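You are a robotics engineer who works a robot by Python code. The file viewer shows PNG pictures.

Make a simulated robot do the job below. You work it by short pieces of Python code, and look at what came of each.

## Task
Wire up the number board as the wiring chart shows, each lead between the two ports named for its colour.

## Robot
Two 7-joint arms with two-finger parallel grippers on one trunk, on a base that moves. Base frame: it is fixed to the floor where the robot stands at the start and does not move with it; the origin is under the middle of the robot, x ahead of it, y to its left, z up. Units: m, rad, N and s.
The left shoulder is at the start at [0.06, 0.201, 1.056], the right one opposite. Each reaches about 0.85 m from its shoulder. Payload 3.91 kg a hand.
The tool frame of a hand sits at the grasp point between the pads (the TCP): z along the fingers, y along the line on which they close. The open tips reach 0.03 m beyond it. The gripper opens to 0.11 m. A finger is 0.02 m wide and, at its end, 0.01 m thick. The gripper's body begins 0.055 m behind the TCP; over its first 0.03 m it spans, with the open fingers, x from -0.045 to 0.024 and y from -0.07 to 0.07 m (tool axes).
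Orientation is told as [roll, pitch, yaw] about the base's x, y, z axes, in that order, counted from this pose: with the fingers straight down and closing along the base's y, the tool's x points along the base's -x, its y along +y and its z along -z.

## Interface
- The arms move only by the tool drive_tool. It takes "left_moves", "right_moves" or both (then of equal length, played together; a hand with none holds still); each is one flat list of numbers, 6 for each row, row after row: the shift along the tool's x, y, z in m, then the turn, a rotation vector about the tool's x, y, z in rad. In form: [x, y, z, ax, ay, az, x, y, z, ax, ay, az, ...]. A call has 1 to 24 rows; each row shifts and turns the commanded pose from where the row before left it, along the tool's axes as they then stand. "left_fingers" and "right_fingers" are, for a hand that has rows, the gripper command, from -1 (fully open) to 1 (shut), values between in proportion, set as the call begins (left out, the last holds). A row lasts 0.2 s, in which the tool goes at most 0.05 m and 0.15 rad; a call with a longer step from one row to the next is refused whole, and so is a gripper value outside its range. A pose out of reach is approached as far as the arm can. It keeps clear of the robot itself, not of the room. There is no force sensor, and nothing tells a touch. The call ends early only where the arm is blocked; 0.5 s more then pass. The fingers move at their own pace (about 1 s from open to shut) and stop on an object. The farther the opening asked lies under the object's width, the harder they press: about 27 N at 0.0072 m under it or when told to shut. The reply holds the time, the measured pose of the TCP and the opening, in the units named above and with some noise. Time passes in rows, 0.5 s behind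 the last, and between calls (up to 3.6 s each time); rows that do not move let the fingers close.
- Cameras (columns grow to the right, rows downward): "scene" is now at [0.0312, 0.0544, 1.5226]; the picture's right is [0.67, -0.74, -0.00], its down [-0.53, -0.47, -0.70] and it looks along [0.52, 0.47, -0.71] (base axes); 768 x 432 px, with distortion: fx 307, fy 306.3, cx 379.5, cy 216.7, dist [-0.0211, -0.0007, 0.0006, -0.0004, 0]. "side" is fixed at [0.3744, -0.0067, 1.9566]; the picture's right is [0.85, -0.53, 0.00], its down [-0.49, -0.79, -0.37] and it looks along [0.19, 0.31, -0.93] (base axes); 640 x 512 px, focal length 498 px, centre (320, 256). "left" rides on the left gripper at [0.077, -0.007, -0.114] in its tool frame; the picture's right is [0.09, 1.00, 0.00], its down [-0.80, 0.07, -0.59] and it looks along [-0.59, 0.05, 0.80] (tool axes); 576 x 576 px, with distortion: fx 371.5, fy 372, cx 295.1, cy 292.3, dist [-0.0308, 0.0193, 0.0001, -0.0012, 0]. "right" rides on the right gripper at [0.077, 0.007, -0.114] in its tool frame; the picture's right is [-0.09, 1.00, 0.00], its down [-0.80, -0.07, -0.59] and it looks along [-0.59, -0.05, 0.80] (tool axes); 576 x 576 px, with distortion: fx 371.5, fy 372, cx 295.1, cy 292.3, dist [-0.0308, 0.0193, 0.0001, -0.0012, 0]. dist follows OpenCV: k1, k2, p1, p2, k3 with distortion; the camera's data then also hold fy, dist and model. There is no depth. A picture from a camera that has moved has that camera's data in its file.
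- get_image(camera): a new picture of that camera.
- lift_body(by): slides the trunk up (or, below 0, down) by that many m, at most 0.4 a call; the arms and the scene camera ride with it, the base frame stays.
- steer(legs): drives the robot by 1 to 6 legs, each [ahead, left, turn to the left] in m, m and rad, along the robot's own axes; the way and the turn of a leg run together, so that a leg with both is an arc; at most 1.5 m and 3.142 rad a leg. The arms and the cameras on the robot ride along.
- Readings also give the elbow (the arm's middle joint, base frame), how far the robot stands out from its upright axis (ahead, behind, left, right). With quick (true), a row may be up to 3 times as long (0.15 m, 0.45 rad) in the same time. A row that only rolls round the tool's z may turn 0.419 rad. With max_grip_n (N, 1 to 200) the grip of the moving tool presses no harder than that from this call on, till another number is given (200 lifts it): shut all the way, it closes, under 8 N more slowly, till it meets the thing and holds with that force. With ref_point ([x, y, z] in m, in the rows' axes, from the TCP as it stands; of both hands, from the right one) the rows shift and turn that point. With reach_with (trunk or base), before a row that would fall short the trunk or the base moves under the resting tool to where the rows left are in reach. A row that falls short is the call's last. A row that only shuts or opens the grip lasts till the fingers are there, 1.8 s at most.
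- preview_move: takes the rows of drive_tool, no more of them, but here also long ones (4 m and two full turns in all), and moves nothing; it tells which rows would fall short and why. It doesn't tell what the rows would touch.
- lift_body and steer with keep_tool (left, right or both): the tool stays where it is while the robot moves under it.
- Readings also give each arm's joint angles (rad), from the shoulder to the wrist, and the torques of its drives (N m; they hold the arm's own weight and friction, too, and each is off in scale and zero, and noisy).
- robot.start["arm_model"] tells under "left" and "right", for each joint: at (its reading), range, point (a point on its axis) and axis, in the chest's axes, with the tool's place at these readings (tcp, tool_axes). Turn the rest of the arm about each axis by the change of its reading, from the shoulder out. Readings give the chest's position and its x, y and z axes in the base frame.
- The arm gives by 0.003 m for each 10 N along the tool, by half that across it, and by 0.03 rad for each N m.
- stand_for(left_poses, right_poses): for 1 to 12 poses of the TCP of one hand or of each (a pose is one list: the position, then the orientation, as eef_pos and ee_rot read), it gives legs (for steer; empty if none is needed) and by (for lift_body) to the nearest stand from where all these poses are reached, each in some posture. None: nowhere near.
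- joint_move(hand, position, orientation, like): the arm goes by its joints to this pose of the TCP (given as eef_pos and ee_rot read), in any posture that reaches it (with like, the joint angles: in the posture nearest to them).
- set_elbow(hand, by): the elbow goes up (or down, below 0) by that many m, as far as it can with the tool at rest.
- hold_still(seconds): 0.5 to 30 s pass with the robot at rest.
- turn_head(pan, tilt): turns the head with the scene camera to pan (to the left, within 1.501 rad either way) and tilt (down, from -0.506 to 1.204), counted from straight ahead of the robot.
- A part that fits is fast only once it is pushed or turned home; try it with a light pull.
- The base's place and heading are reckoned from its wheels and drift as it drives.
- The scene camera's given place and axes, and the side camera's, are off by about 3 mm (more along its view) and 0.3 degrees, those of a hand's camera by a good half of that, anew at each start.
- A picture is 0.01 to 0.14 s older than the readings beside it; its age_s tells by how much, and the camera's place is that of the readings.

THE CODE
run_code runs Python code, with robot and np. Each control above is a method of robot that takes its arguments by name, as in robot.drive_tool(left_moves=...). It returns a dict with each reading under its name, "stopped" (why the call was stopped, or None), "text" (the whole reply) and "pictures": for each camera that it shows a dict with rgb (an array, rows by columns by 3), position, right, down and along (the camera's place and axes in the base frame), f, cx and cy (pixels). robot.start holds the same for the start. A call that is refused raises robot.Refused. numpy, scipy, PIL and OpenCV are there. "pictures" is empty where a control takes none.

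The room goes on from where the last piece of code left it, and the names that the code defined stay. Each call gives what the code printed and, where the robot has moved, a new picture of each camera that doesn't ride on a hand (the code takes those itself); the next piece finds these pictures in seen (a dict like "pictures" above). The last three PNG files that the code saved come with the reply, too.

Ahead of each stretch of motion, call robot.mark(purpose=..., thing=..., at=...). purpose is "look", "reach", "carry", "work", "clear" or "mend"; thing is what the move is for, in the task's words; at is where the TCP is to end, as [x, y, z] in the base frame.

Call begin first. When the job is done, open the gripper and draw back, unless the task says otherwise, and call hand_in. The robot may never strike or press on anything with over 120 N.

Request:
begin()

```text
The code runs in /workdir/runs/start0.
clock: 0.0
left_eef_pos: [0.1805, 0.5661, 1.0719]
left_ee_rot: [0.0, 0.001, 0.001]
left_grip_width: 0.11
left_joint angles: [0.728, -0.058, -0.394, 1.644, -0.182, 1.237, -1.091]
left_joint torques: [-0.51, -8.63, 0.87, -7.17, 0.14, 0.15, 0.02]
left_elbow: [0.0464, 0.3032, 1.3771]
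right_eef_pos: [0.4336, -0.2974, 1.0993]
right_ee_rot: [0.0, 0.001, 0.0]
right_grip_width: 0.1104
right_joint angles: [0.014, 0.204, 0.0, 1.587, -0.358, 1.36, 0.063]
right_joint torques: [-3.59, -9.07, 2.19, -6.21, -0.08, 0.02, 0.07]
right_elbow: [0.1275, -0.3164, 1.368]
trunk travel left (down, up): [-0.5, 0.09]
robot x, y, heading: [-0.0021, 0.0012, -0.0]
stands out: [0.478, 0.287, 0.637, 0.377]
chest position: [-0.0006, 0.0003, 1.0578]
chest axes: [[1.0, 0.0, -0.0005], [0.0, 1.0, -0.0002], [0.0005, 0.0002, 1.0]]
head pan, tilt: [0.73, 0.791]
at 0 s; pictures: scene, side
```

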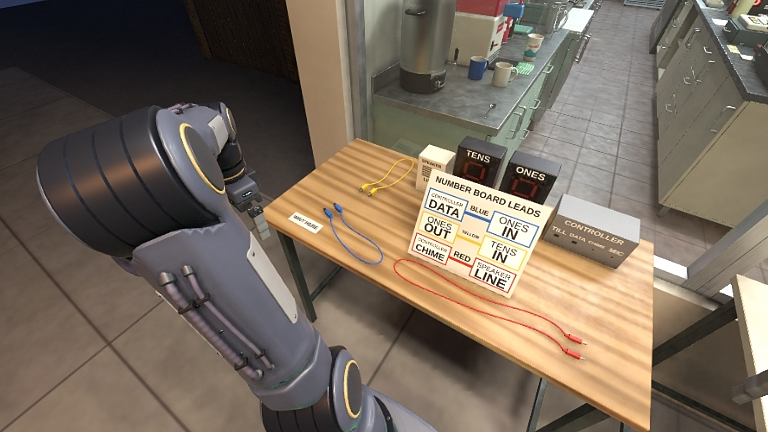

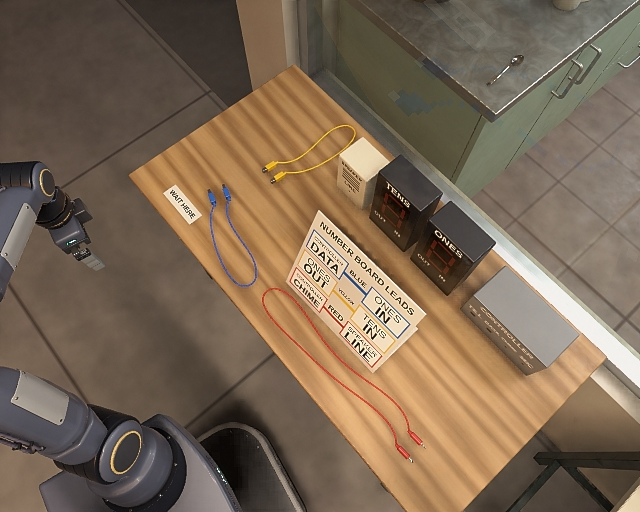

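```python
import numpy as np, cv2, json
from PIL import Image
s=robot.start
print(s.keys())
for k,v in s.items():
    if k not in('pictures','text'): print(k,v)
print(s['text'])
for c,p in s['pictures'].items():
    print(c,{k:v for k,v in p.items() if k!='rgb'})
def save(img,name,box=None,sc=1):
    im=Image.fromarray(img)
    if box: im=im.crop(box)
    im=im.resize((int(im.width*sc),int(im.height*sc)),Image.LANCZOS); im.save(name)
save(s['pictures']['scene']['rgb'],'a.png',(260,120,680,400),3.5)
save(s['pictures']['side']['rgb'],'b.png',(130,80,620,500),3)
```

```text
dict_keys(['stopped', 'text', 'clock', 'left_eef_pos', 'left_ee_rot', 'left_grip_width', 'left_joint angles', 'left_joint torques', 'left_elbow', 'right_eef_pos', 'right_ee_rot', 'right_grip_width', 'right_joint angles', 'right_joint torques', 'right_elbow', 'trunk travel left (down, up)', 'robot x, y, heading', 'stands out', 'chest position', 'chest axes', 'head pan, tilt', 'pictures', 'arm_model'])
stopped None
clock 0.0
left_eef_pos [0.1805, 0.5661, 1.0719]
left_ee_rot [0.0, 0.001, 0.001]
left_grip_width 0.11
left_joint angles [0.728, -0.058, -0.394, 1.644, -0.182, 1.237, -1.091]
left_joint torques [-0.51, -8.63, 0.87, -7.17, 0.14, 0.15, 0.02]
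left_elbow [0.0464, 0.3032, 1.3771]
right_eef_pos [0.4336, -0.2974, 1.0993]
right_ee_rot [0.0, 0.001, 0.0]
right_grip_width 0.1104
right_joint angles [0.014, 0.204, 0.0, 1.587, -0.358, 1.36, 0.063]
right_joint torques [-3.59, -9.07, 2.19, -6.21, -0.08, 0.02, 0.07]
right_elbow [0.1275, -0.3164, 1.368]
trunk travel left (down, up) [-0.5, 0.09]
robot x, y, heading [-0.0021, 0.0012, -0.0]
stands out [0.478, 0.287, 0.637, 0.377]
chest position [-0.0006, 0.0003, 1.0578]
chest axes [[1.0, 0.0, -0.0005], [0.0, 1.0, -0.0002], [0.0005, 0.0002, 1.0]]
head pan, tilt [0.73, 0.791]
arm_model {'left': {'at': [0.72693, -0.05794, -0.39392, 1.64393, -0.18099, 1.23779, -1.09153], 'range': [[-2.25147, 2.25147], [-1.46608, 2.05949], [-2.56563, 2.56563], [0.03491, 2.6529], [-2.86234, 2.86234], [-2.00713, 2.00713], [-3.00197, 3.00197]], 'point': [[0.0596, 0.146, -0.1526], [0.0595, 0.2012, -0.0014], [0.0551, 0.2322, 0.095], [0.0447, 0.3046, 0.32], [0.0882, 0.3883, 0.2874], [0.1807, 0.5663, 0.2181], [0.1807, 0.5663, 0.1481]], 'axis': [[-0.0005, 0.3427, 0.9395], [-0.6645, 0.7019, -0.2564], [0.0437, -0.306, -0.951], [-0.9, 0.4013, -0.1705], [-0.4359, -0.8387, 0.3266], [-0.8874, 0.461, -0.0003], [-0.0004, -0.0002, 1.0]], 'slides': [False, False, False, False, False, False, False], 'tcp': [0.1808, 0.5663, 0.0131], 'tool_axes': [[-1.0, -0.0001, -0.0004], [-0.0001, 1.0, 0.0002], [0.0004, 0.0002, -1.0]]}, 'right': {'at': [0.01414, 0.20351, -0.00017, 1.58703, -0.35814, 1.35961, 0.06318], 'range': [[-2.25147, 2.25147], [-1.46608, 2.05949], [-2.56563, 2.56563], [0.03491, 2.6529], [-2.86234, 2.86234], [-2.00713, 2.00713], [-3.00197, 3.00197]], 'point': [[0.0596, -0.1464, -0.1527], [0.0595, -0.2016, -0.0015], [0.0799, -0.236, 0.0917], [0.1277, -0.3161, 0.3091], [0.2251, -0.3099, 0.2882], [0.4322, -0.2969, 0.2439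], [0.4322, -0.2968, 0.1739]], 'axis': [[0.0005, 0.3431, -0.9393], [0.014, 0.9392, 0.3431], [0.2017, -0.3387, 0.919], [0.0141, 0.9392, 0.3431], [0.9759, 0.0617, -0.2092], [-0.0631, 0.998, 0.0002], [0.0004, 0.0003, -1.0]], 'slides': [False, False, False, False, False, False, False], 'tcp': [0.4322, -0.2968, 0.0389], 'tool_axes': [[-1.0, 0.0, -0.0004], [0.0, 1.0, 0.0003], [0.0004, 0.0003, -1.0]]}}
clock: 0.0
left_eef_pos: [0.1805, 0.5661, 1.0719]
left_ee_rot: [0.0, 0.001, 0.001]
left_grip_width: 0.11
left_joint angles: [0.728, -0.058, -0.394, 1.644, -0.182, 1.237, -1.091]
left_joint torques: [-0.51, -8.63, 0.87, -7.17, 0.14, 0.15, 0.02]
left_elbow: [0.0464, 0.3032, 1.3771]
right_eef_pos: [0.4336, -0.2974, 1.0993]
right_ee_rot: [0.0, 0.001, 0.0]
right_grip_width: 0.1104
right_joint angles: [0.014, 0.204, 0.0, 1.587, -0.358, 1.36, 0.063]
right_joint torques: [-3.59, -9.07, 2.19, -6.21, -0.08, 0.02, 0.07]
right_elbow: [0.1275, -0.3164, 1.368]
trunk travel left (down, up): [-0.5, 0.09]
robot x, y, heading: [-0.0021, 0.0012, -0.0]
stands out: [0.478, 0.287, 0.637, 0.377]
chest position: [-0.0006, 0.0003, 1.0578]
chest axes: [[1.0, 0.0, -0.0005], [0.0, 1.0, -0.0002], [0.0005, 0.0002, 1.0]]
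head pan, tilt: [0.73, 0.791]
scene {'position': array([0.0312, 0.0544, 1.5226]), 'right': array([ 6.67e-01, -7.45e-01, -2.00e-04]), 'down': array([-0.5297, -0.4741, -0.7034]), 'along': array([ 0.5239,  0.4692, -0.7108]), 'f': 307.0, 'cx': 379.5, 'cy': 216.7, 'fy': 306.3, 'dist': array([-0.0211, -0.0007,  0.0006, -0.0004,  0.    ]), 'model': 'radial', 'age_s': 0.052}
right {'position': array([ 0.3554, -0.2904,  1.2123]), 'right': array([8.820e-02, 9.961e-01, 8.000e-04]), 'down': array([ 0.8015, -0.0715,  0.5937]), 'along': array([ 0.5914, -0.0517, -0.8047]), 'f': 371.5, 'cx': 295.1, 'cy': 292.3, 'fy': 372.0, 'dist': array([-0.0308,  0.0193,  0.0001, -0.0012,  0.    ]), 'model': 'radial', 'age_s': 0.027}
left {'position': array([0.1058, 0.5611, 1.1871]), 'right': array([-0.0896,  0.996 , -0.001 ]), 'down': array([0.8009, 0.0726, 0.5944]), 'along': array([ 0.592 ,  0.0524, -0.8042]), 'f': 371.5, 'cx': 295.1, 'cy': 292.3, 'fy': 372.0, 'dist': array([-0.0308,  0.0193,  0.0001, -0.0012,  0.    ]), 'model': 'radial', 'age_s': 0.036}
side {'position': array([ 0.3744, -0.0067,  1.9566]), 'right': array([ 0.8507, -0.5257,  0.    ]), 'down': array([-0.4892, -0.7917, -0.3659]), 'along': array([ 0.1923,  0.3112, -0.9307]), 'f': 497.7, 'cx': 320.0, 'cy': 256.0, 'age_s': 0.031}
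at 0 s; pictures: a.png, b.png
```

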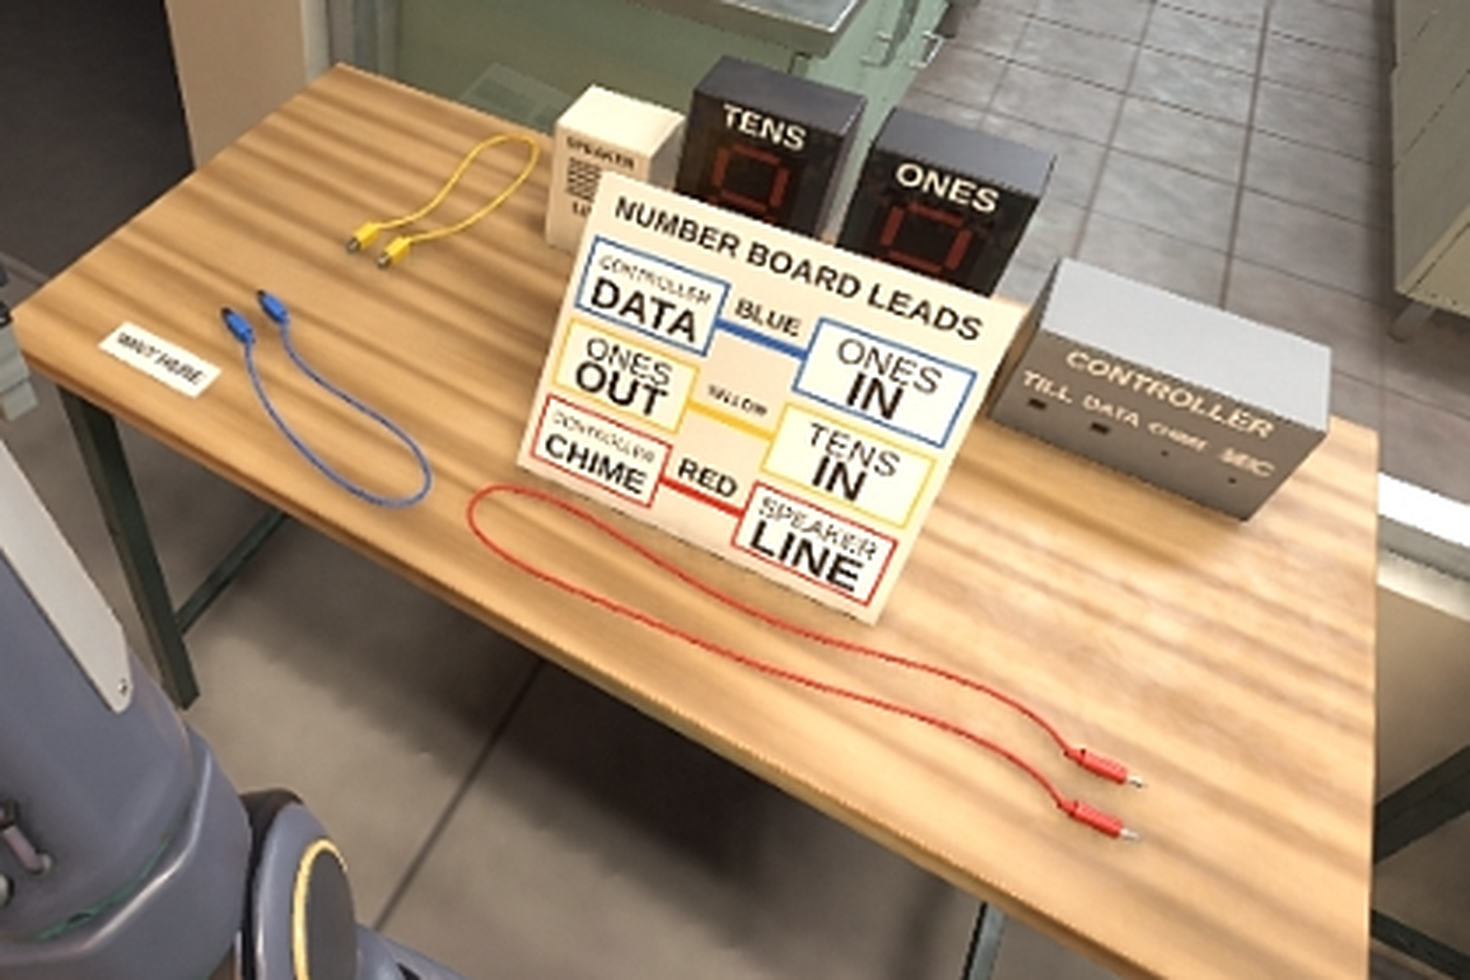

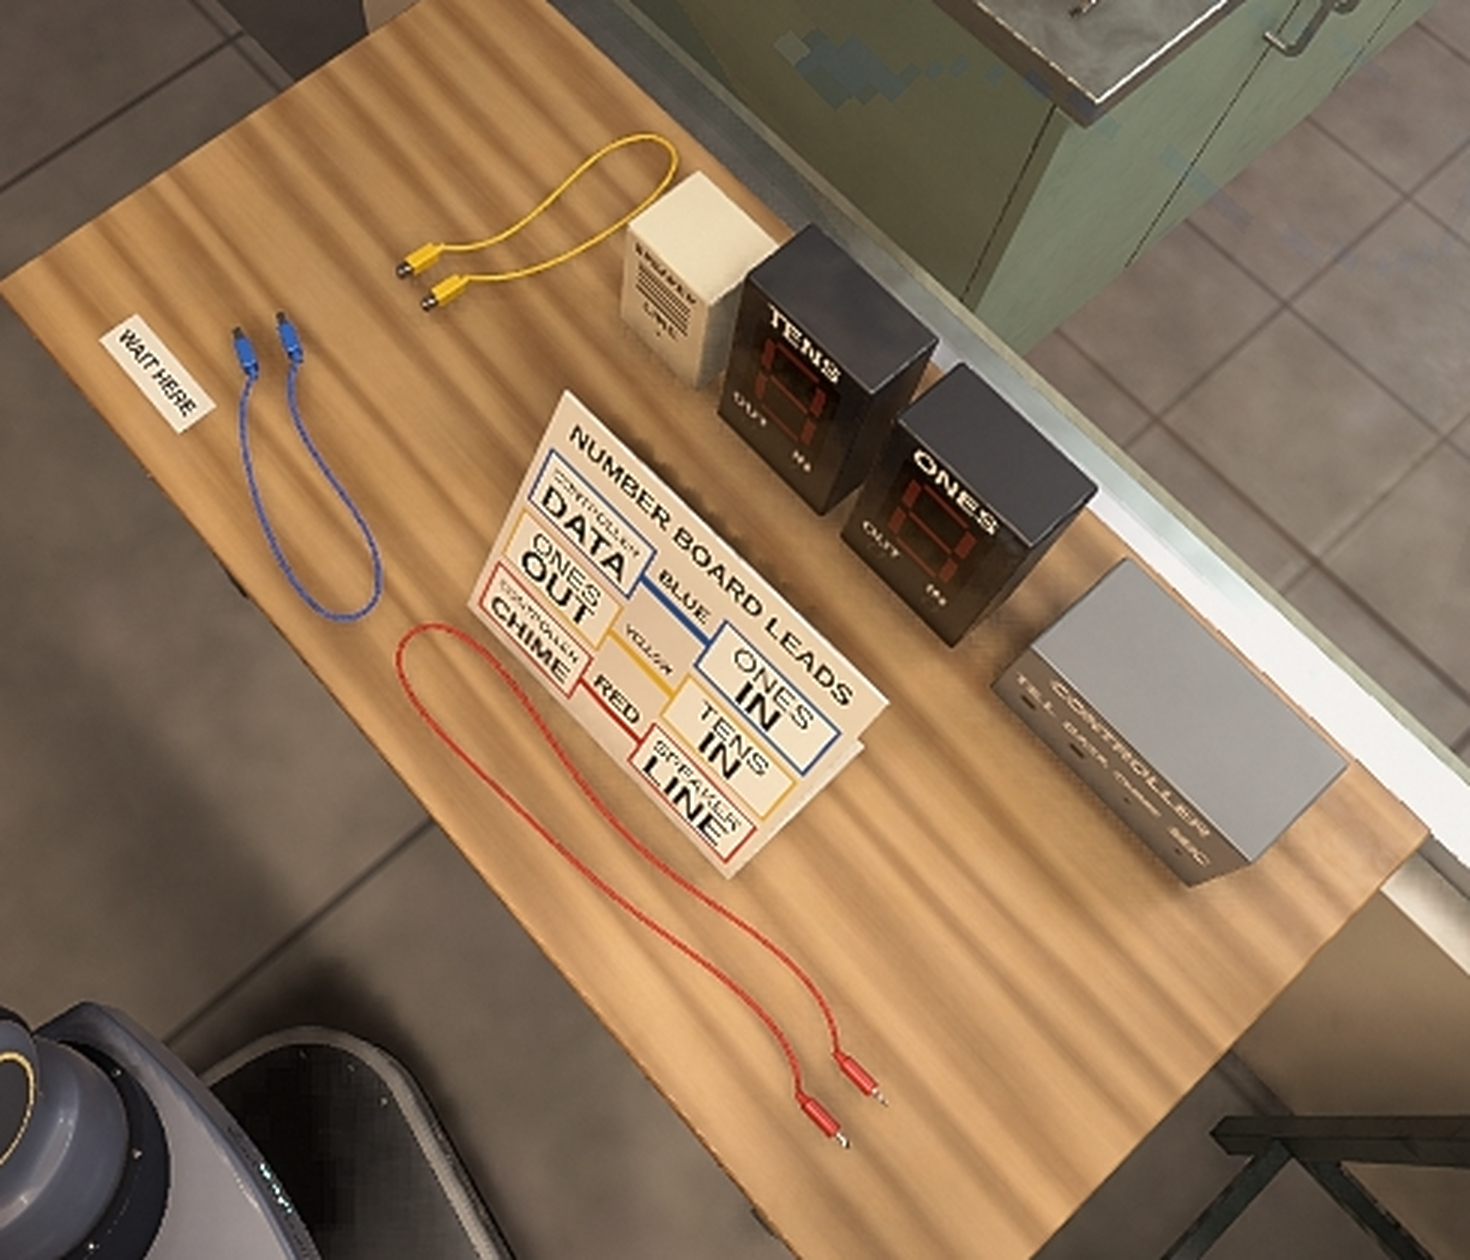

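```python
from scipy.spatial.transform import Rotation as Rot
def K(p): return np.array([[p['f'],0,p['cx']],[0,p.get('fy',p['f']),p['cy']],[0,0,1.]])
def D(p): return np.array(p.get('dist',np.zeros(5)),float)
def Rc(p):
    M=np.array([p['right'],p['down'],p['along']],float)
    U,_,Vt=np.linalg.svd(M); return U@Vt
def ray(p,uv):
    n=cv2.undistortPoints(np.array([[uv]],float),K(p),D(p))[0,0]
    d=Rc(p).T@np.array([n[0],n[1],1.]); return np.array(p['position'],float),d/np.linalg.norm(d)
def proj(p,X):
    X=np.atleast_2d(np.array(X,float)); c=(X-p['position'])@Rc(p).T
    return cv2.projectPoints(c,np.zeros(3),np.zeros(3),K(p),D(p))[0][:,0]
def onz(p,uv,z):
    o,d=ray(p,uv); return o+d*(z-o[2])/d[2]
def onplane(p,uv,P,n):
    o,d=ray(p,uv); return o+d*np.dot(P-o,n)/np.dot(d,n)
def tri(obs):
    A=np.zeros((3,3));b=np.zeros(3);rs=[]
    for p,uv in obs:
        o,d=ray(p,uv);M=np.eye(3)-np.outer(d,d);A+=M;b+=M@o;rs.append((o,M))
    X=np.linalg.solve(A,b); return X,[np.linalg.norm(M@(X-o)) for o,M in rs]
np.set_printoptions(precision=4,suppress=True,linewidth=160)
sc0=s['pictures']['scene'];sd0=s['pictures']['side']
A=lambda x,y:(260+x/3.5-.5,120+y/3.5-.5)
B=lambda x,y:(130+x/3-.5,80+y/3-.5)
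pts={'tab_far_r':((1377,432),(1429,832)),'tab_near_l':((12,315),(0,285)),
'chart_tl':((604,171),(567,390)),'chart_tr':((1029,308),(889,702)),'chart_bl':((517,466),(468,605)),'chart_br':((875,624),(729,879)),
'ctl_tfl':((1026,330),(1030,650)),'ctl_tbl':((1062,258),(1127,557)),'ctl_tbr':((1331,348),(1348,769)),'ctl_tfr':((1328,432),(1251,862)),'ctl_bfr':((1246,519),(1190,886)),'ctl_bfl':((987,416),(991,685)),
'till':((1037,404),(1029,703)),'data':((1101,428),(1077,751)),'chime':((1165,454),(1127,800)),'mic':((1232,481),(1178,852)),
'ones_tfl':((872,140),(897,415)),'ones_tfr':((1051,185),(1035,545)),'ones_tbr':((1056,153),(1098,490)),
'tens_tfl':((696,87),(745,277)),'tens_tfr':((845,134),(872,393)),'tens_tbr':((866,98),(938,343)),
'spk_tfl':((556,121),(627,226)),'spk_tfr':((650,153),(704,303)),'spk_tbl':((592,86),(697,172)),'spk_bfl':((547,245),(621,320)),
'red1tip':((1143,784),(886,1102)),'red2tip':((1139,837),(849,1145)),'red1back':((1070,755),(838,1054)),'red2back':((1063,805),(801,1097)),
'y1tip':((350,248),(400,273)),'y2tip':((381,265),(425,307)),'b1tip':((226,311),(237,330)),'b2tip':((260,293),(282,315))}
P={}
for k,(a,b) in pts.items():
    X,e=tri([(sc0,A(*a)),(sd0,B(*b))]);P[k]=X;print(k,X,np.round(e[0]*1000,1))
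save(s['pictures']['left']['rgb'],'a.png',None,1.5);save(s['pictures']['right']['rgb'],'b.png',None,1.5)
```

```text
tab_far_r [ 1.0437 -0.1791  0.8011] 1.4
tab_near_l [0.3085 0.8135 0.838 ] 4.4
chart_tl [0.6158 0.3908 1.037 ] 0.7
chart_tr [0.6718 0.0948 1.043 ] 0.1
chart_bl [0.5066 0.369  0.8   ] 0.8
chart_br [0.5644 0.0741 0.8047] 1.0
ctl_tfl [0.8288 0.0932 0.9036] 5.6
ctl_tbl [0.9319 0.1067 0.9112] 0.7
ctl_tbr [ 0.9603 -0.098   0.9153] 2.5
ctl_tfr [ 0.8587 -0.1134  0.915 ] 0.7
ctl_bfr [ 0.8598 -0.1136  0.8024] 1.4
ctl_bfl [0.8282 0.0911 0.8011] 1.1
till [0.8301 0.0617 0.8375] 1.5
data [0.837  0.0121 0.8394] 0.9
chime [ 0.8464 -0.0371  0.8371] 0.8
mic [ 0.8541 -0.087   0.8363] 1.0
ones_tfl [0.8004 0.2592 1.0307] 1.8
ones_tfr [0.8151 0.1303 1.0443] 0.5
ones_tbr [0.8825 0.1428 1.0306] 1.9
tens_tfl [0.7725 0.4042 1.0312] 1.7
tens_tfr [0.7965 0.2811 1.029 ] 0.6
tens_tbr [0.8597 0.2909 1.0275] 2.4
spk_tfl [0.7537 0.5273 0.9512] 2.4
spk_tfr [0.7663 0.4341 0.9539] 0.0
spk_tbl [0.8296 0.5406 0.9489] 1.4
spk_bfl [0.7544 0.5253 0.8012] 0.0
red1tip [ 0.5728 -0.1169  0.8028] 0.9
red2tip [ 0.5332 -0.1258  0.8044] 1.1
red1back [ 0.5627 -0.0724  0.7997] 0.6
red2back [ 0.5227 -0.0813  0.8022] 1.5
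y1tip [0.6108 0.6679 0.8062] 1.6
y2tip [0.6126 0.6261 0.8063] 1.5
b1tip [0.4614 0.6888 0.8106] 0.4
b2tip [0.5015 0.6834 0.8092] 1.5
at 0 s; pictures: a.png, b.png
```

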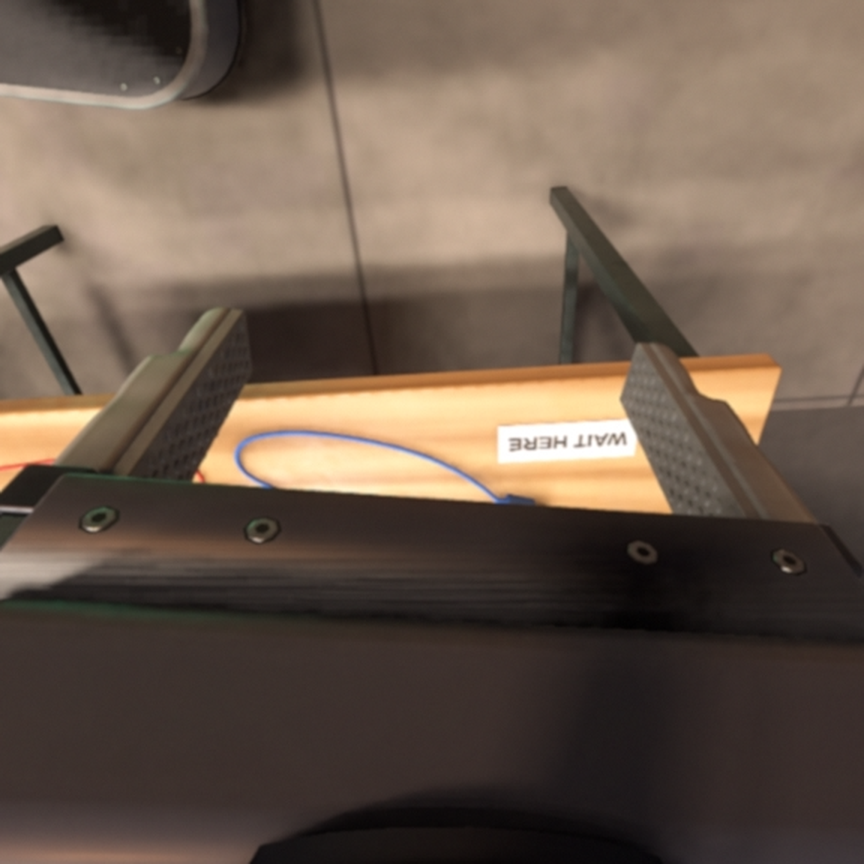

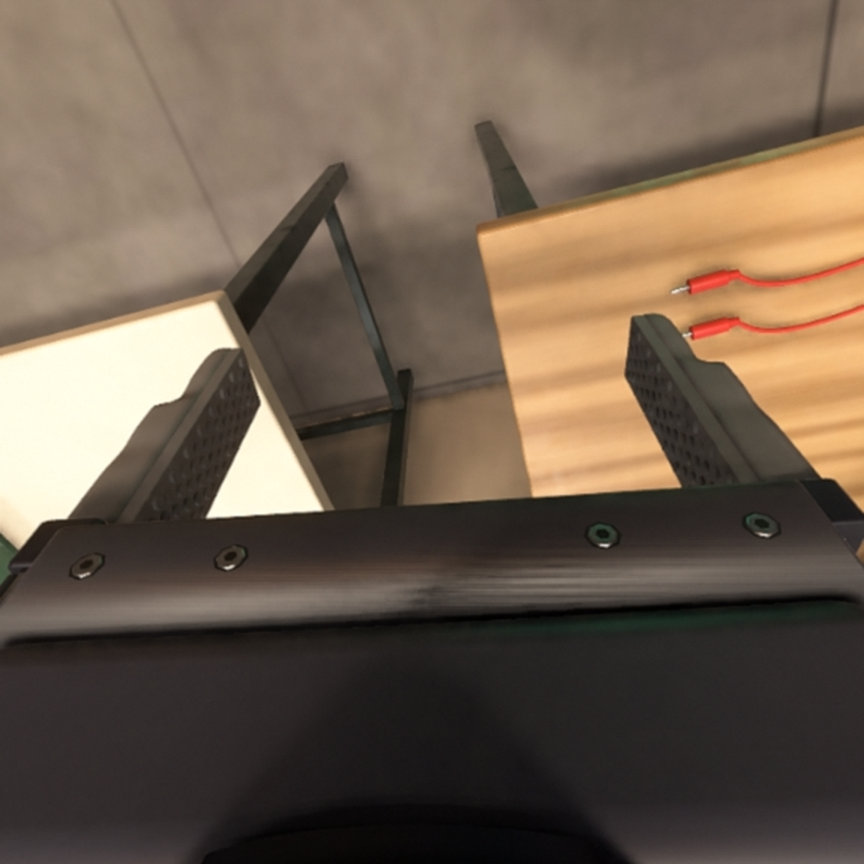

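```python
def grab(cam,n=1):
    ps=[robot.get_image(camera=cam)['pictures'][cam] for _ in range(n)]
    p=dict(ps[-1]); p['rgb']=np.mean([q['rgb'].astype(float) for q in ps],0).round().astype(np.uint8)
    for k in('position','right','down','along'): p[k]=np.mean([q[k] for q in ps],0)
    return p
sd1=grab('side',6); sc1=grab('scene',6)
def gam(img,g): return (255*(img/255.)**g).astype(np.uint8)
save(gam(sd1['rgb'],0.6),'a.png',(325,130,505,310),7)
save(sd1['rgb'],'b.png',(270,195,450,385),7)
save(sd1['rgb'],'c.png',(190,140,310,220),11)
th=np.radians(10);U=np.array([np.cos(th),np.sin(th),0]);V=np.array([-np.sin(th),np.cos(th),0])
for k,X in P.items(): print(k,round(X@U,4),round(X@V,4),round(X[2],4))
for n,b in {'foot':(863,748),'nl':(0,287),'far_r':(1429,832),'edge':(795,1259),'edge_r':(1056,1259),'fl':(420,0),'fe':(545,0)}.items():
    X=onz(sd0,B(*b),0.8);print(n,X,X@U,X@V)
```

```text
tab_far_r 0.9968 -0.3576 0.8011
tab_near_l 0.4451 0.7476 0.838
chart_tl 0.6743 0.2779 1.037
chart_tr 0.678 -0.0233 1.043
chart_bl 0.563 0.2754 0.8
chart_br 0.5687 -0.025 0.8047
ctl_tfl 0.8324 -0.0522 0.9036
ctl_tbl 0.9362 -0.0567 0.9112
ctl_tbr 0.9287 -0.2633 0.9153
ctl_tfr 0.826 -0.2608 0.915
ctl_bfr 0.827 -0.2612 0.8024
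ctl_bfl 0.8314 -0.0541 0.8011
till 0.8282 -0.0834 0.8375
data 0.8264 -0.1334 0.8394
chime 0.8271 -0.1835 0.8371
mic 0.826 -0.234 0.8363
ones_tfl 0.8332 0.1163 1.0307
ones_tfr 0.8253 -0.0132 1.0443
ones_tbr 0.8939 -0.0126 1.0306
tens_tfl 0.831 0.2639 1.0312
tens_tfr 0.8332 0.1385 1.029
tens_tbr 0.8971 0.1372 1.0275
spk_tfl 0.8338 0.3884 0.9512
spk_tfr 0.83 0.2944 0.9539
spk_tbl 0.9109 0.3884 0.9489
spk_bfl 0.8341 0.3864 0.8012
red1tip 0.5438 -0.2145 0.8028
red2tip 0.5032 -0.2165 0.8044
red1back 0.5416 -0.169 0.7997
red2back 0.5006 -0.1709 0.8022
y1tip 0.7175 0.5517 0.8062
y2tip 0.712 0.5102 0.8063
b1tip 0.574 0.5982 0.8106
b2tip 0.6125 0.586 0.8092
foot [0.7114 0.1023 0.8   ] 0.7184017424475048 -0.022806911166151553
nl [0.3029 0.8443 0.8   ] 0.4449441025471186 0.7788353316645544
far_r [ 1.0441 -0.1806  0.8   ] 0.9968388487531709 -0.35914608414513877
edge [ 0.4585 -0.1675  0.8   ] 0.4224076011148098 -0.24459771922447598
edge_r [ 0.6135 -0.2633  0.8   ] 0.5584447666216894 -0.3658598714227834
fl [0.778  0.9252 0.8   ] 0.9268648421648904 0.7760547348358321
fe [0.8809 0.8617 0.8   ] 1.0171117025933396 0.6956099713072745
at 0 s; pictures: a.png, b.png, c.png
```

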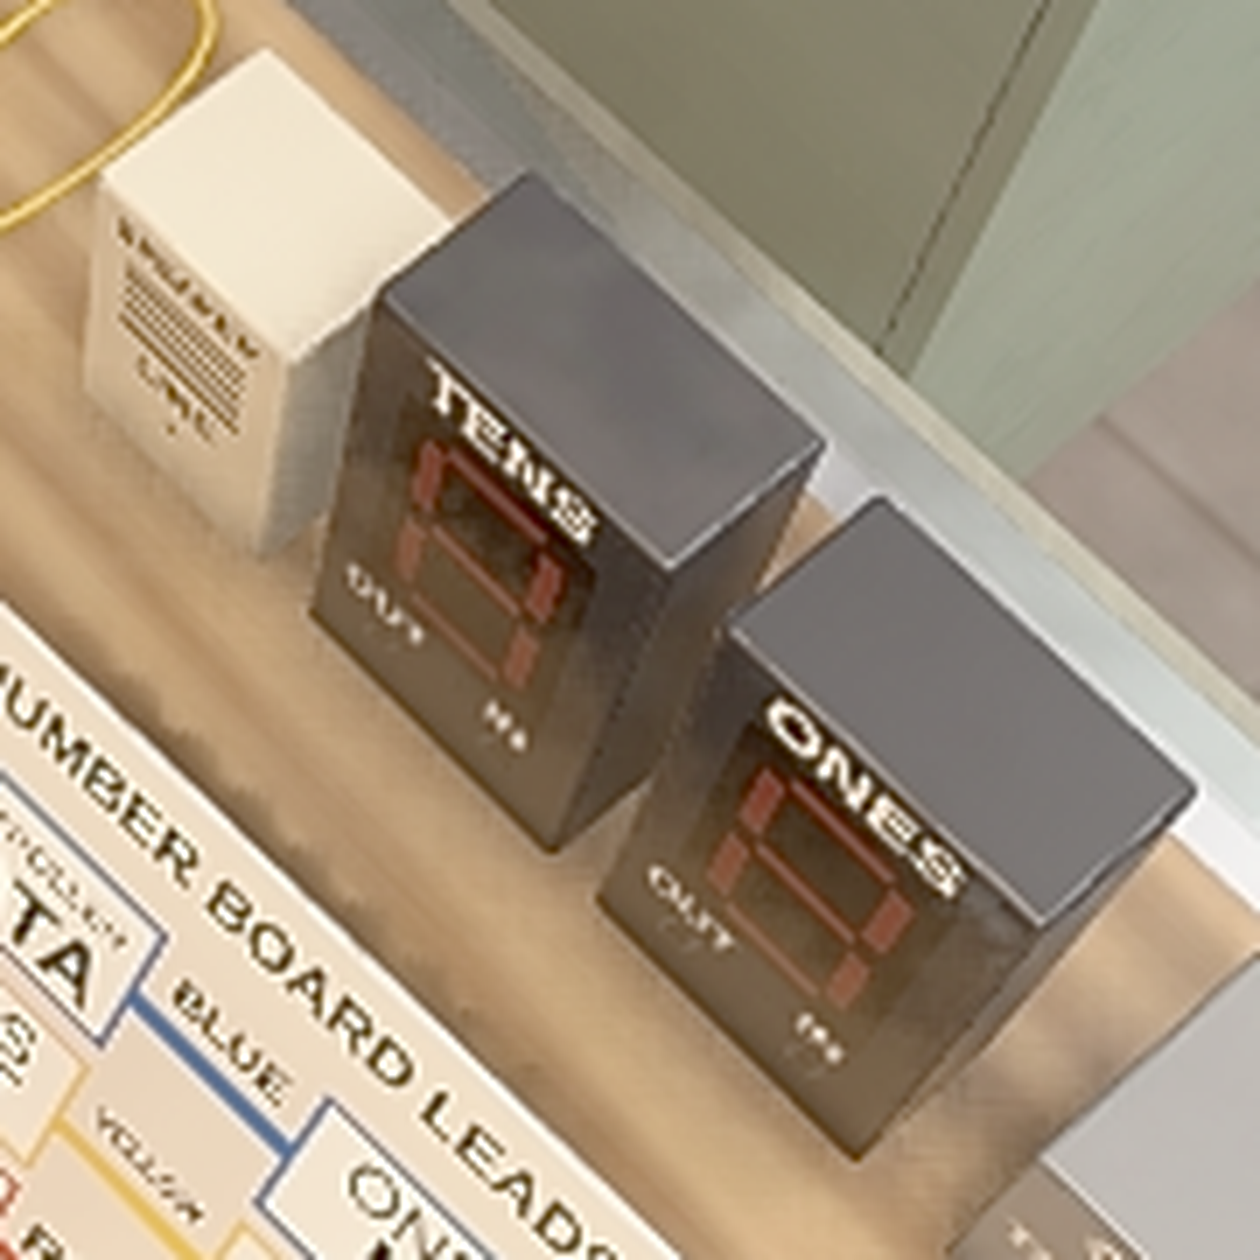

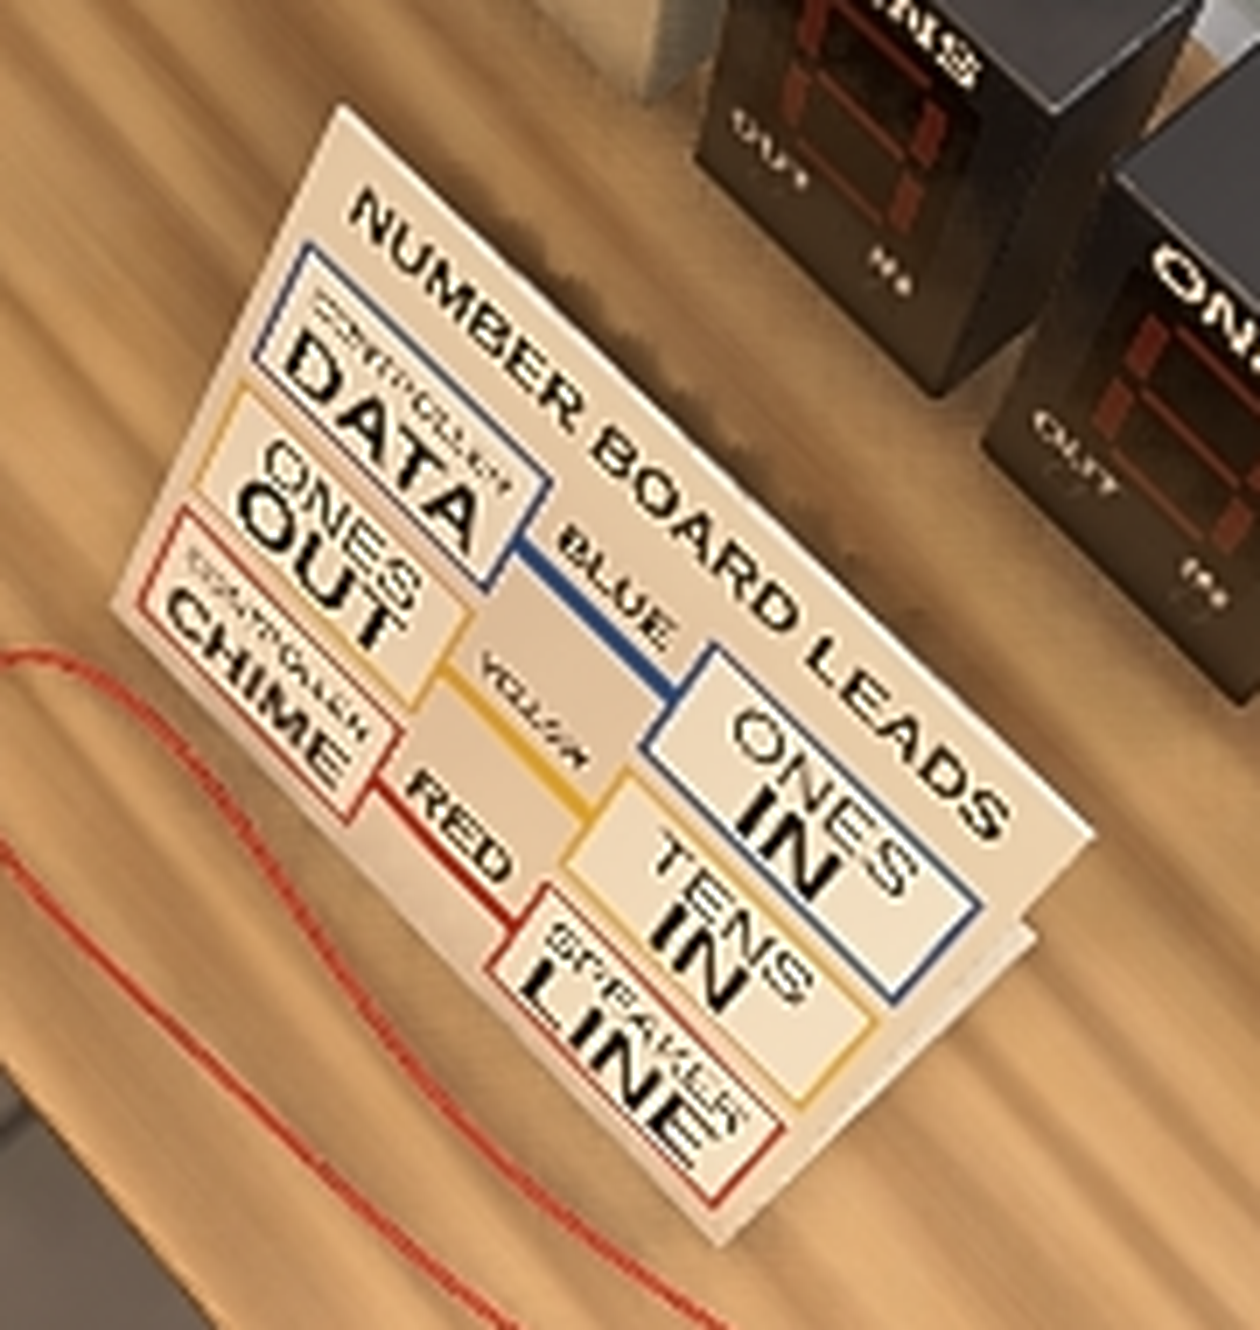

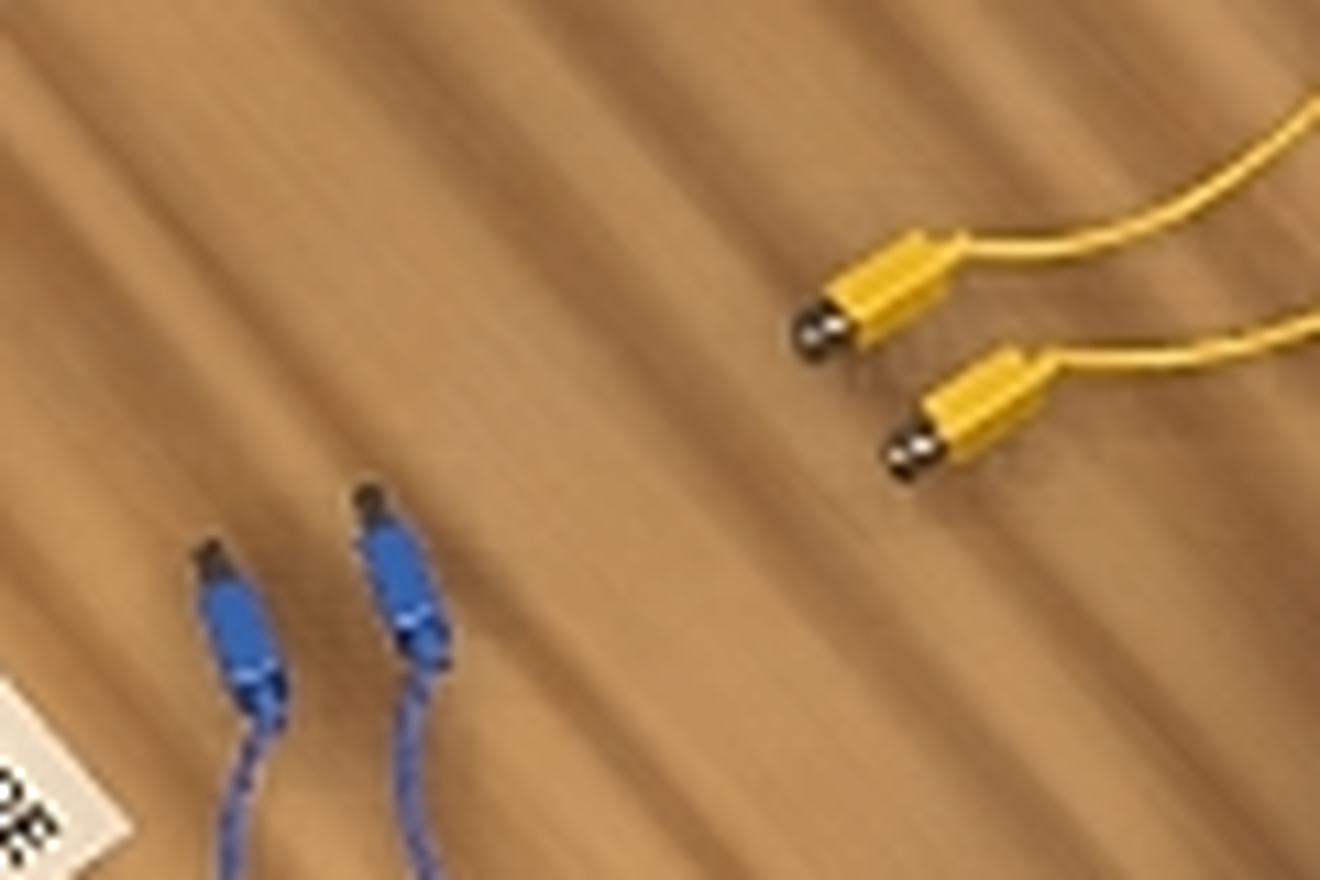

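```python
th=np.radians(9.4);U=np.array([np.cos(th),np.sin(th),0]);V=np.array([-np.sin(th),np.cos(th),0]);Z=np.array([0,0,1.])
T=lambda X:np.array([X@U,X@V,X[2]])
W=lambda u,v,z:u*U+v*V+z*Z
rc0=s['pictures']['right'];lc0=s['pictures']['left']
for z in(0.75,0.8,0.85,0.9):
    print(z,T(onz(rc0,(222/1.5,292/1.5),z)),T(onz(rc0,(330/1.5,510/1.5),z)),T(onz(rc0,(0,349/1.5),z)),'|',T(onz(sc0,(737,274),z)),T(onz(sc0,(750,400),z)),T(onz(sd0,(600,487),z)))
print('table nr',T(onz(rc0,(478/1.5,231/1.5),0.8)))
print('base corner',[onz(sd0,uv,0.25) for uv in[(240,424),(265,440),(300,505)]], [onz(lc0,np.array(uv)/1.5,0.25) for uv in[(150,100),(190,70),(10,90)]])
def plen(uvs,z=0.802):
    X=np.array([onz(sd0,B(*q),z) for q in uvs]);return np.linalg.norm(np.diff(X,axis=0),axis=1).sum(),np.array([T(x) for x in X])
print(plen([(441,246),(480,246),(520,226),(560,187),(600,153),(640,136),(668,143),(676,165),(660,195),(620,224),(570,255),(520,276),(466,279)]))
print(plen([(250,376),(241,420),(252,490),(272,560),(300,605),(335,620),(370,608),(379,575),(360,520),(325,465),(297,420),(291,385),(295,361)]))
print(plen([(838,1054),(825,1000),(780,945),(690,885),(620,825),(565,750),(515,680),(470,635),(430,626),(402,645),(402,685),(450,750),(530,830),(620,905),(720,975),(780,1035),(801,1097)]))
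C=lambda x,y:(325+x/7-.5,130+y/7-.5)
for n,q in {'line':(173,429),'t_out':(380,637),'t_in':(492,750),'o_out':(680,945),'o_in':(803,1063)}.items():
    print(n,T(onplane(sd1,C(*q),W(0.8295,0,0),U)))
for k,X in P.items(): print(k,T(X))
print([ (k,type(getattr(robot,k))) for k in dir(robot) if not k.startswith('_')])
```

```text
0.75 [ 0.4331 -0.5751  0.75  ] [ 0.6994 -0.5789  0.75  ] [ 0.4307 -0.8015  0.75  ] | [ 1.0661 -0.6028  0.75  ] [ 0.6415 -0.5746  0.75  ] [ 0.7854 -0.528   0.75  ]
0.8 [ 0.419  -0.5502  0.8   ] [ 0.6566 -0.5536  0.8   ] [ 0.4169 -0.7521  0.8   ] | [ 0.9997 -0.5606  0.8   ] [ 0.6026 -0.5342  0.8   ] [ 0.7681 -0.5089  0.8   ]
0.85 [ 0.405  -0.5252  0.85  ] [ 0.6137 -0.5282  0.85  ] [ 0.4031 -0.7027  0.85  ] | [ 0.9332 -0.5185  0.85  ] [ 0.5636 -0.4939  0.85  ] [ 0.7508 -0.4898  0.85  ]
0.9 [ 0.3909 -0.5003  0.9   ] [ 0.5709 -0.5029  0.9   ] [ 0.3893 -0.6533  0.9   ] | [ 0.8668 -0.4763  0.9   ] [ 0.5247 -0.4536  0.9   ] [ 0.7335 -0.4708  0.9   ]
table nr [ 0.4238 -0.3488  0.8   ]
base corner [array([0.197 , 0.2013, 0.25  ]), array([0.2422, 0.116 , 0.25  ]), array([ 0.2417, -0.1044,  0.25  ])] [array([0.2249, 0.1439, 0.25  ]), array([0.1825, 0.2084, 0.25  ]), array([ 0.2307, -0.0537,  0.25  ])]
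(np.float64(0.5145226534208777), array([[0.7583, 0.5573, 0.802 ],
       [0.7847, 0.5343, 0.802 ],
       [0.8253, 0.5267, 0.802 ],
       [0.8798, 0.5343, 0.802 ],
       [0.9319, 0.538 , 0.802 ],
       [0.9723, 0.5277, 0.802 ],
       [0.9866, 0.5049, 0.802 ],
       [0.9758, 0.4823, 0.802 ],
       [0.9428, 0.4679, 0.802 ],
       [0.8948, 0.4689, 0.802 ],
       [0.8394, 0.4741, 0.802 ],
       [0.7917, 0.4871, 0.802 ],
       [0.7535, 0.5163, 0.802 ]]))
(np.float64(0.5315893120628173), array([[0.5509, 0.5649, 0.802 ],
       [0.5199, 0.536 , 0.802 ],
       [0.4881, 0.4774, 0.802 ],
       [0.463 , 0.4162, 0.802 ],
       [0.4566, 0.3699, 0.802 ],
       [0.4702, 0.341 , 0.802 ],
       [0.498 , 0.3303, 0.802 ],
       [0.5213, 0.3479, 0.802 ],
       [0.5396, 0.3965, 0.802 ],
       [0.5483, 0.4553, 0.802 ],
       [0.556 , 0.5045, 0.802 ],
       [0.5724, 0.5346, 0.802 ],
       [0.5891, 0.5509, 0.802 ]]))
(np.float64(0.9645096837853954), array([[ 0.5428, -0.1637,  0.802 ],
       [ 0.5622, -0.1306,  0.802 ],
       [ 0.5645, -0.0804,  0.802 ],
       [ 0.5437, -0.0037,  0.802 ],
       [ 0.534 ,  0.0652,  0.802 ],
       [ 0.5405,  0.1374,  0.802 ],
       [ 0.5477,  0.2065,  0.802 ],
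       [ 0.5447,  0.2591,  0.802 ],
       [ 0.5251,  0.2863,  0.802 ],
       [ 0.498 ,  0.2887,  0.802 ],
       [ 0.4771,  0.2627,  0.802 ],
       [ 0.4725,  0.1968,  0.802 ],
       [ 0.4792,  0.1079,  0.802 ],
       [ 0.4938,  0.0202,  0.802 ],
       [ 0.5159, -0.0666,  0.802 ],
       [ 0.52  , -0.1264,  0.802 ],
       [ 0.5019, -0.167 ,  0.802 ]]))
line [0.8295 0.3479 0.8411]
t_out [0.8295 0.2387 0.8387]
t_in [0.8295 0.1816 0.8372]
o_out [0.8295 0.0876 0.8312]
o_in [0.8295 0.0297 0.8335]
tab_far_r [ 1.0004 -0.3471  0.8011]
tab_near_l [0.4372 0.7522 0.838 ]
chart_tl [0.6714 0.285  1.037 ]
chart_tr [ 0.6782 -0.0162  1.043 ]
chart_bl [0.5601 0.2813 0.8   ]
chart_br [ 0.5689 -0.019   0.8047]
ctl_tfl [ 0.8329 -0.0435  0.9036]
ctl_tbl [ 0.9368 -0.0469  0.9112]
ctl_tbr [ 0.9314 -0.2535  0.9153]
ctl_tfr [ 0.8287 -0.2521  0.915 ]
ctl_bfr [ 0.8297 -0.2525  0.8024]
ctl_bfl [ 0.8319 -0.0454  0.8011]
till [ 0.829  -0.0747  0.8375]
data [ 0.8277 -0.1247  0.8394]
chime [ 0.8289 -0.1749  0.8371]
mic [ 0.8284 -0.2253  0.8363]
ones_tfl [0.832  0.125  1.0307]
ones_tfr [ 0.8254 -0.0046  1.0443]
ones_tbr [ 0.894  -0.0032  1.0306]
tens_tfl [0.8281 0.2726 1.0312]
tens_tfr [0.8317 0.1473 1.029 ]
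tens_tbr [0.8956 0.1465 1.0275]
spk_tfl [0.8297 0.3971 0.9512]
spk_tfr [0.8269 0.3031 0.9539]
spk_tbl [0.9067 0.3979 0.9489]
spk_bfl [0.83   0.3951 0.8012]
red1tip [ 0.546  -0.2088  0.8028]
red2tip [ 0.5054 -0.2112  0.8044]
red1back [ 0.5433 -0.1634  0.7997]
red2back [ 0.5024 -0.1656  0.8022]
y1tip [0.7117 0.5592 0.8062]
y2tip [0.7067 0.5176 0.8063]
b1tip [0.5677 0.6042 0.8106]
b2tip [0.6063 0.5923 0.8092]
[('Refused', <class 'type'>), ('start', <class 'dict'>)]
at 0 s; pictures: none, as the robot has not moved
```

```python
robot.mark(purpose="look",thing="side table, as a place for the wiring chart",at=[0.4336,-0.2974,1.0993])
r=robot.turn_head(pan=-0.35,tilt=0.95)
print(r['text'])
sc2=grab('scene',4)
save(sc2['rgb'],'a.png',None,2)
save(gam(sd1['rgb'],0.6),'b.png',(0,140,330,512),3.5)
q=robot.get_image(camera='left');print(q.keys(),q['text'])
```

```text
clock: 1.7
left_eef_pos: [0.1816, 0.567, 1.0733]
left_ee_rot: [0.0, 0.002, 0.001]
left_grip_width: 0.11
left_joint angles: [0.726, -0.058, -0.393, 1.642, -0.182, 1.241, -1.091]
left_joint torques: [-0.48, -8.72, 0.8, -7.05, 0.13, 0.14, 0.02]
left_elbow: [0.0464, 0.3032, 1.3771]
right_eef_pos: [0.4334, -0.2979, 1.0996]
right_ee_rot: [0.0, 0.003, 0.0]
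right_grip_width: 0.1104
right_joint angles: [0.014, 0.202, 0.0, 1.587, -0.358, 1.361, 0.061]
right_joint torques: [-3.6, -9.05, 2.27, -6.19, -0.08, 0.04, 0.07]
right_elbow: [0.1275, -0.3164, 1.368]
trunk travel left (down, up): [-0.5, 0.09]
robot x, y, heading: [-0.0021, 0.0012, -0.0]
stands out: [0.478, 0.287, 0.637, 0.377]
chest position: [-0.0006, 0.0003, 1.0578]
chest axes: [[1.0, 0.0, -0.0005], [0.0, 1.0, -0.0002], [0.0005, 0.0002, 1.0]]
head pan, tilt: [-0.349, 0.949]
dict_keys(['stopped', 'text', 'taken', 'pictures']) taken
at 2 s; pictures: scene, side, a.png, b.png
```

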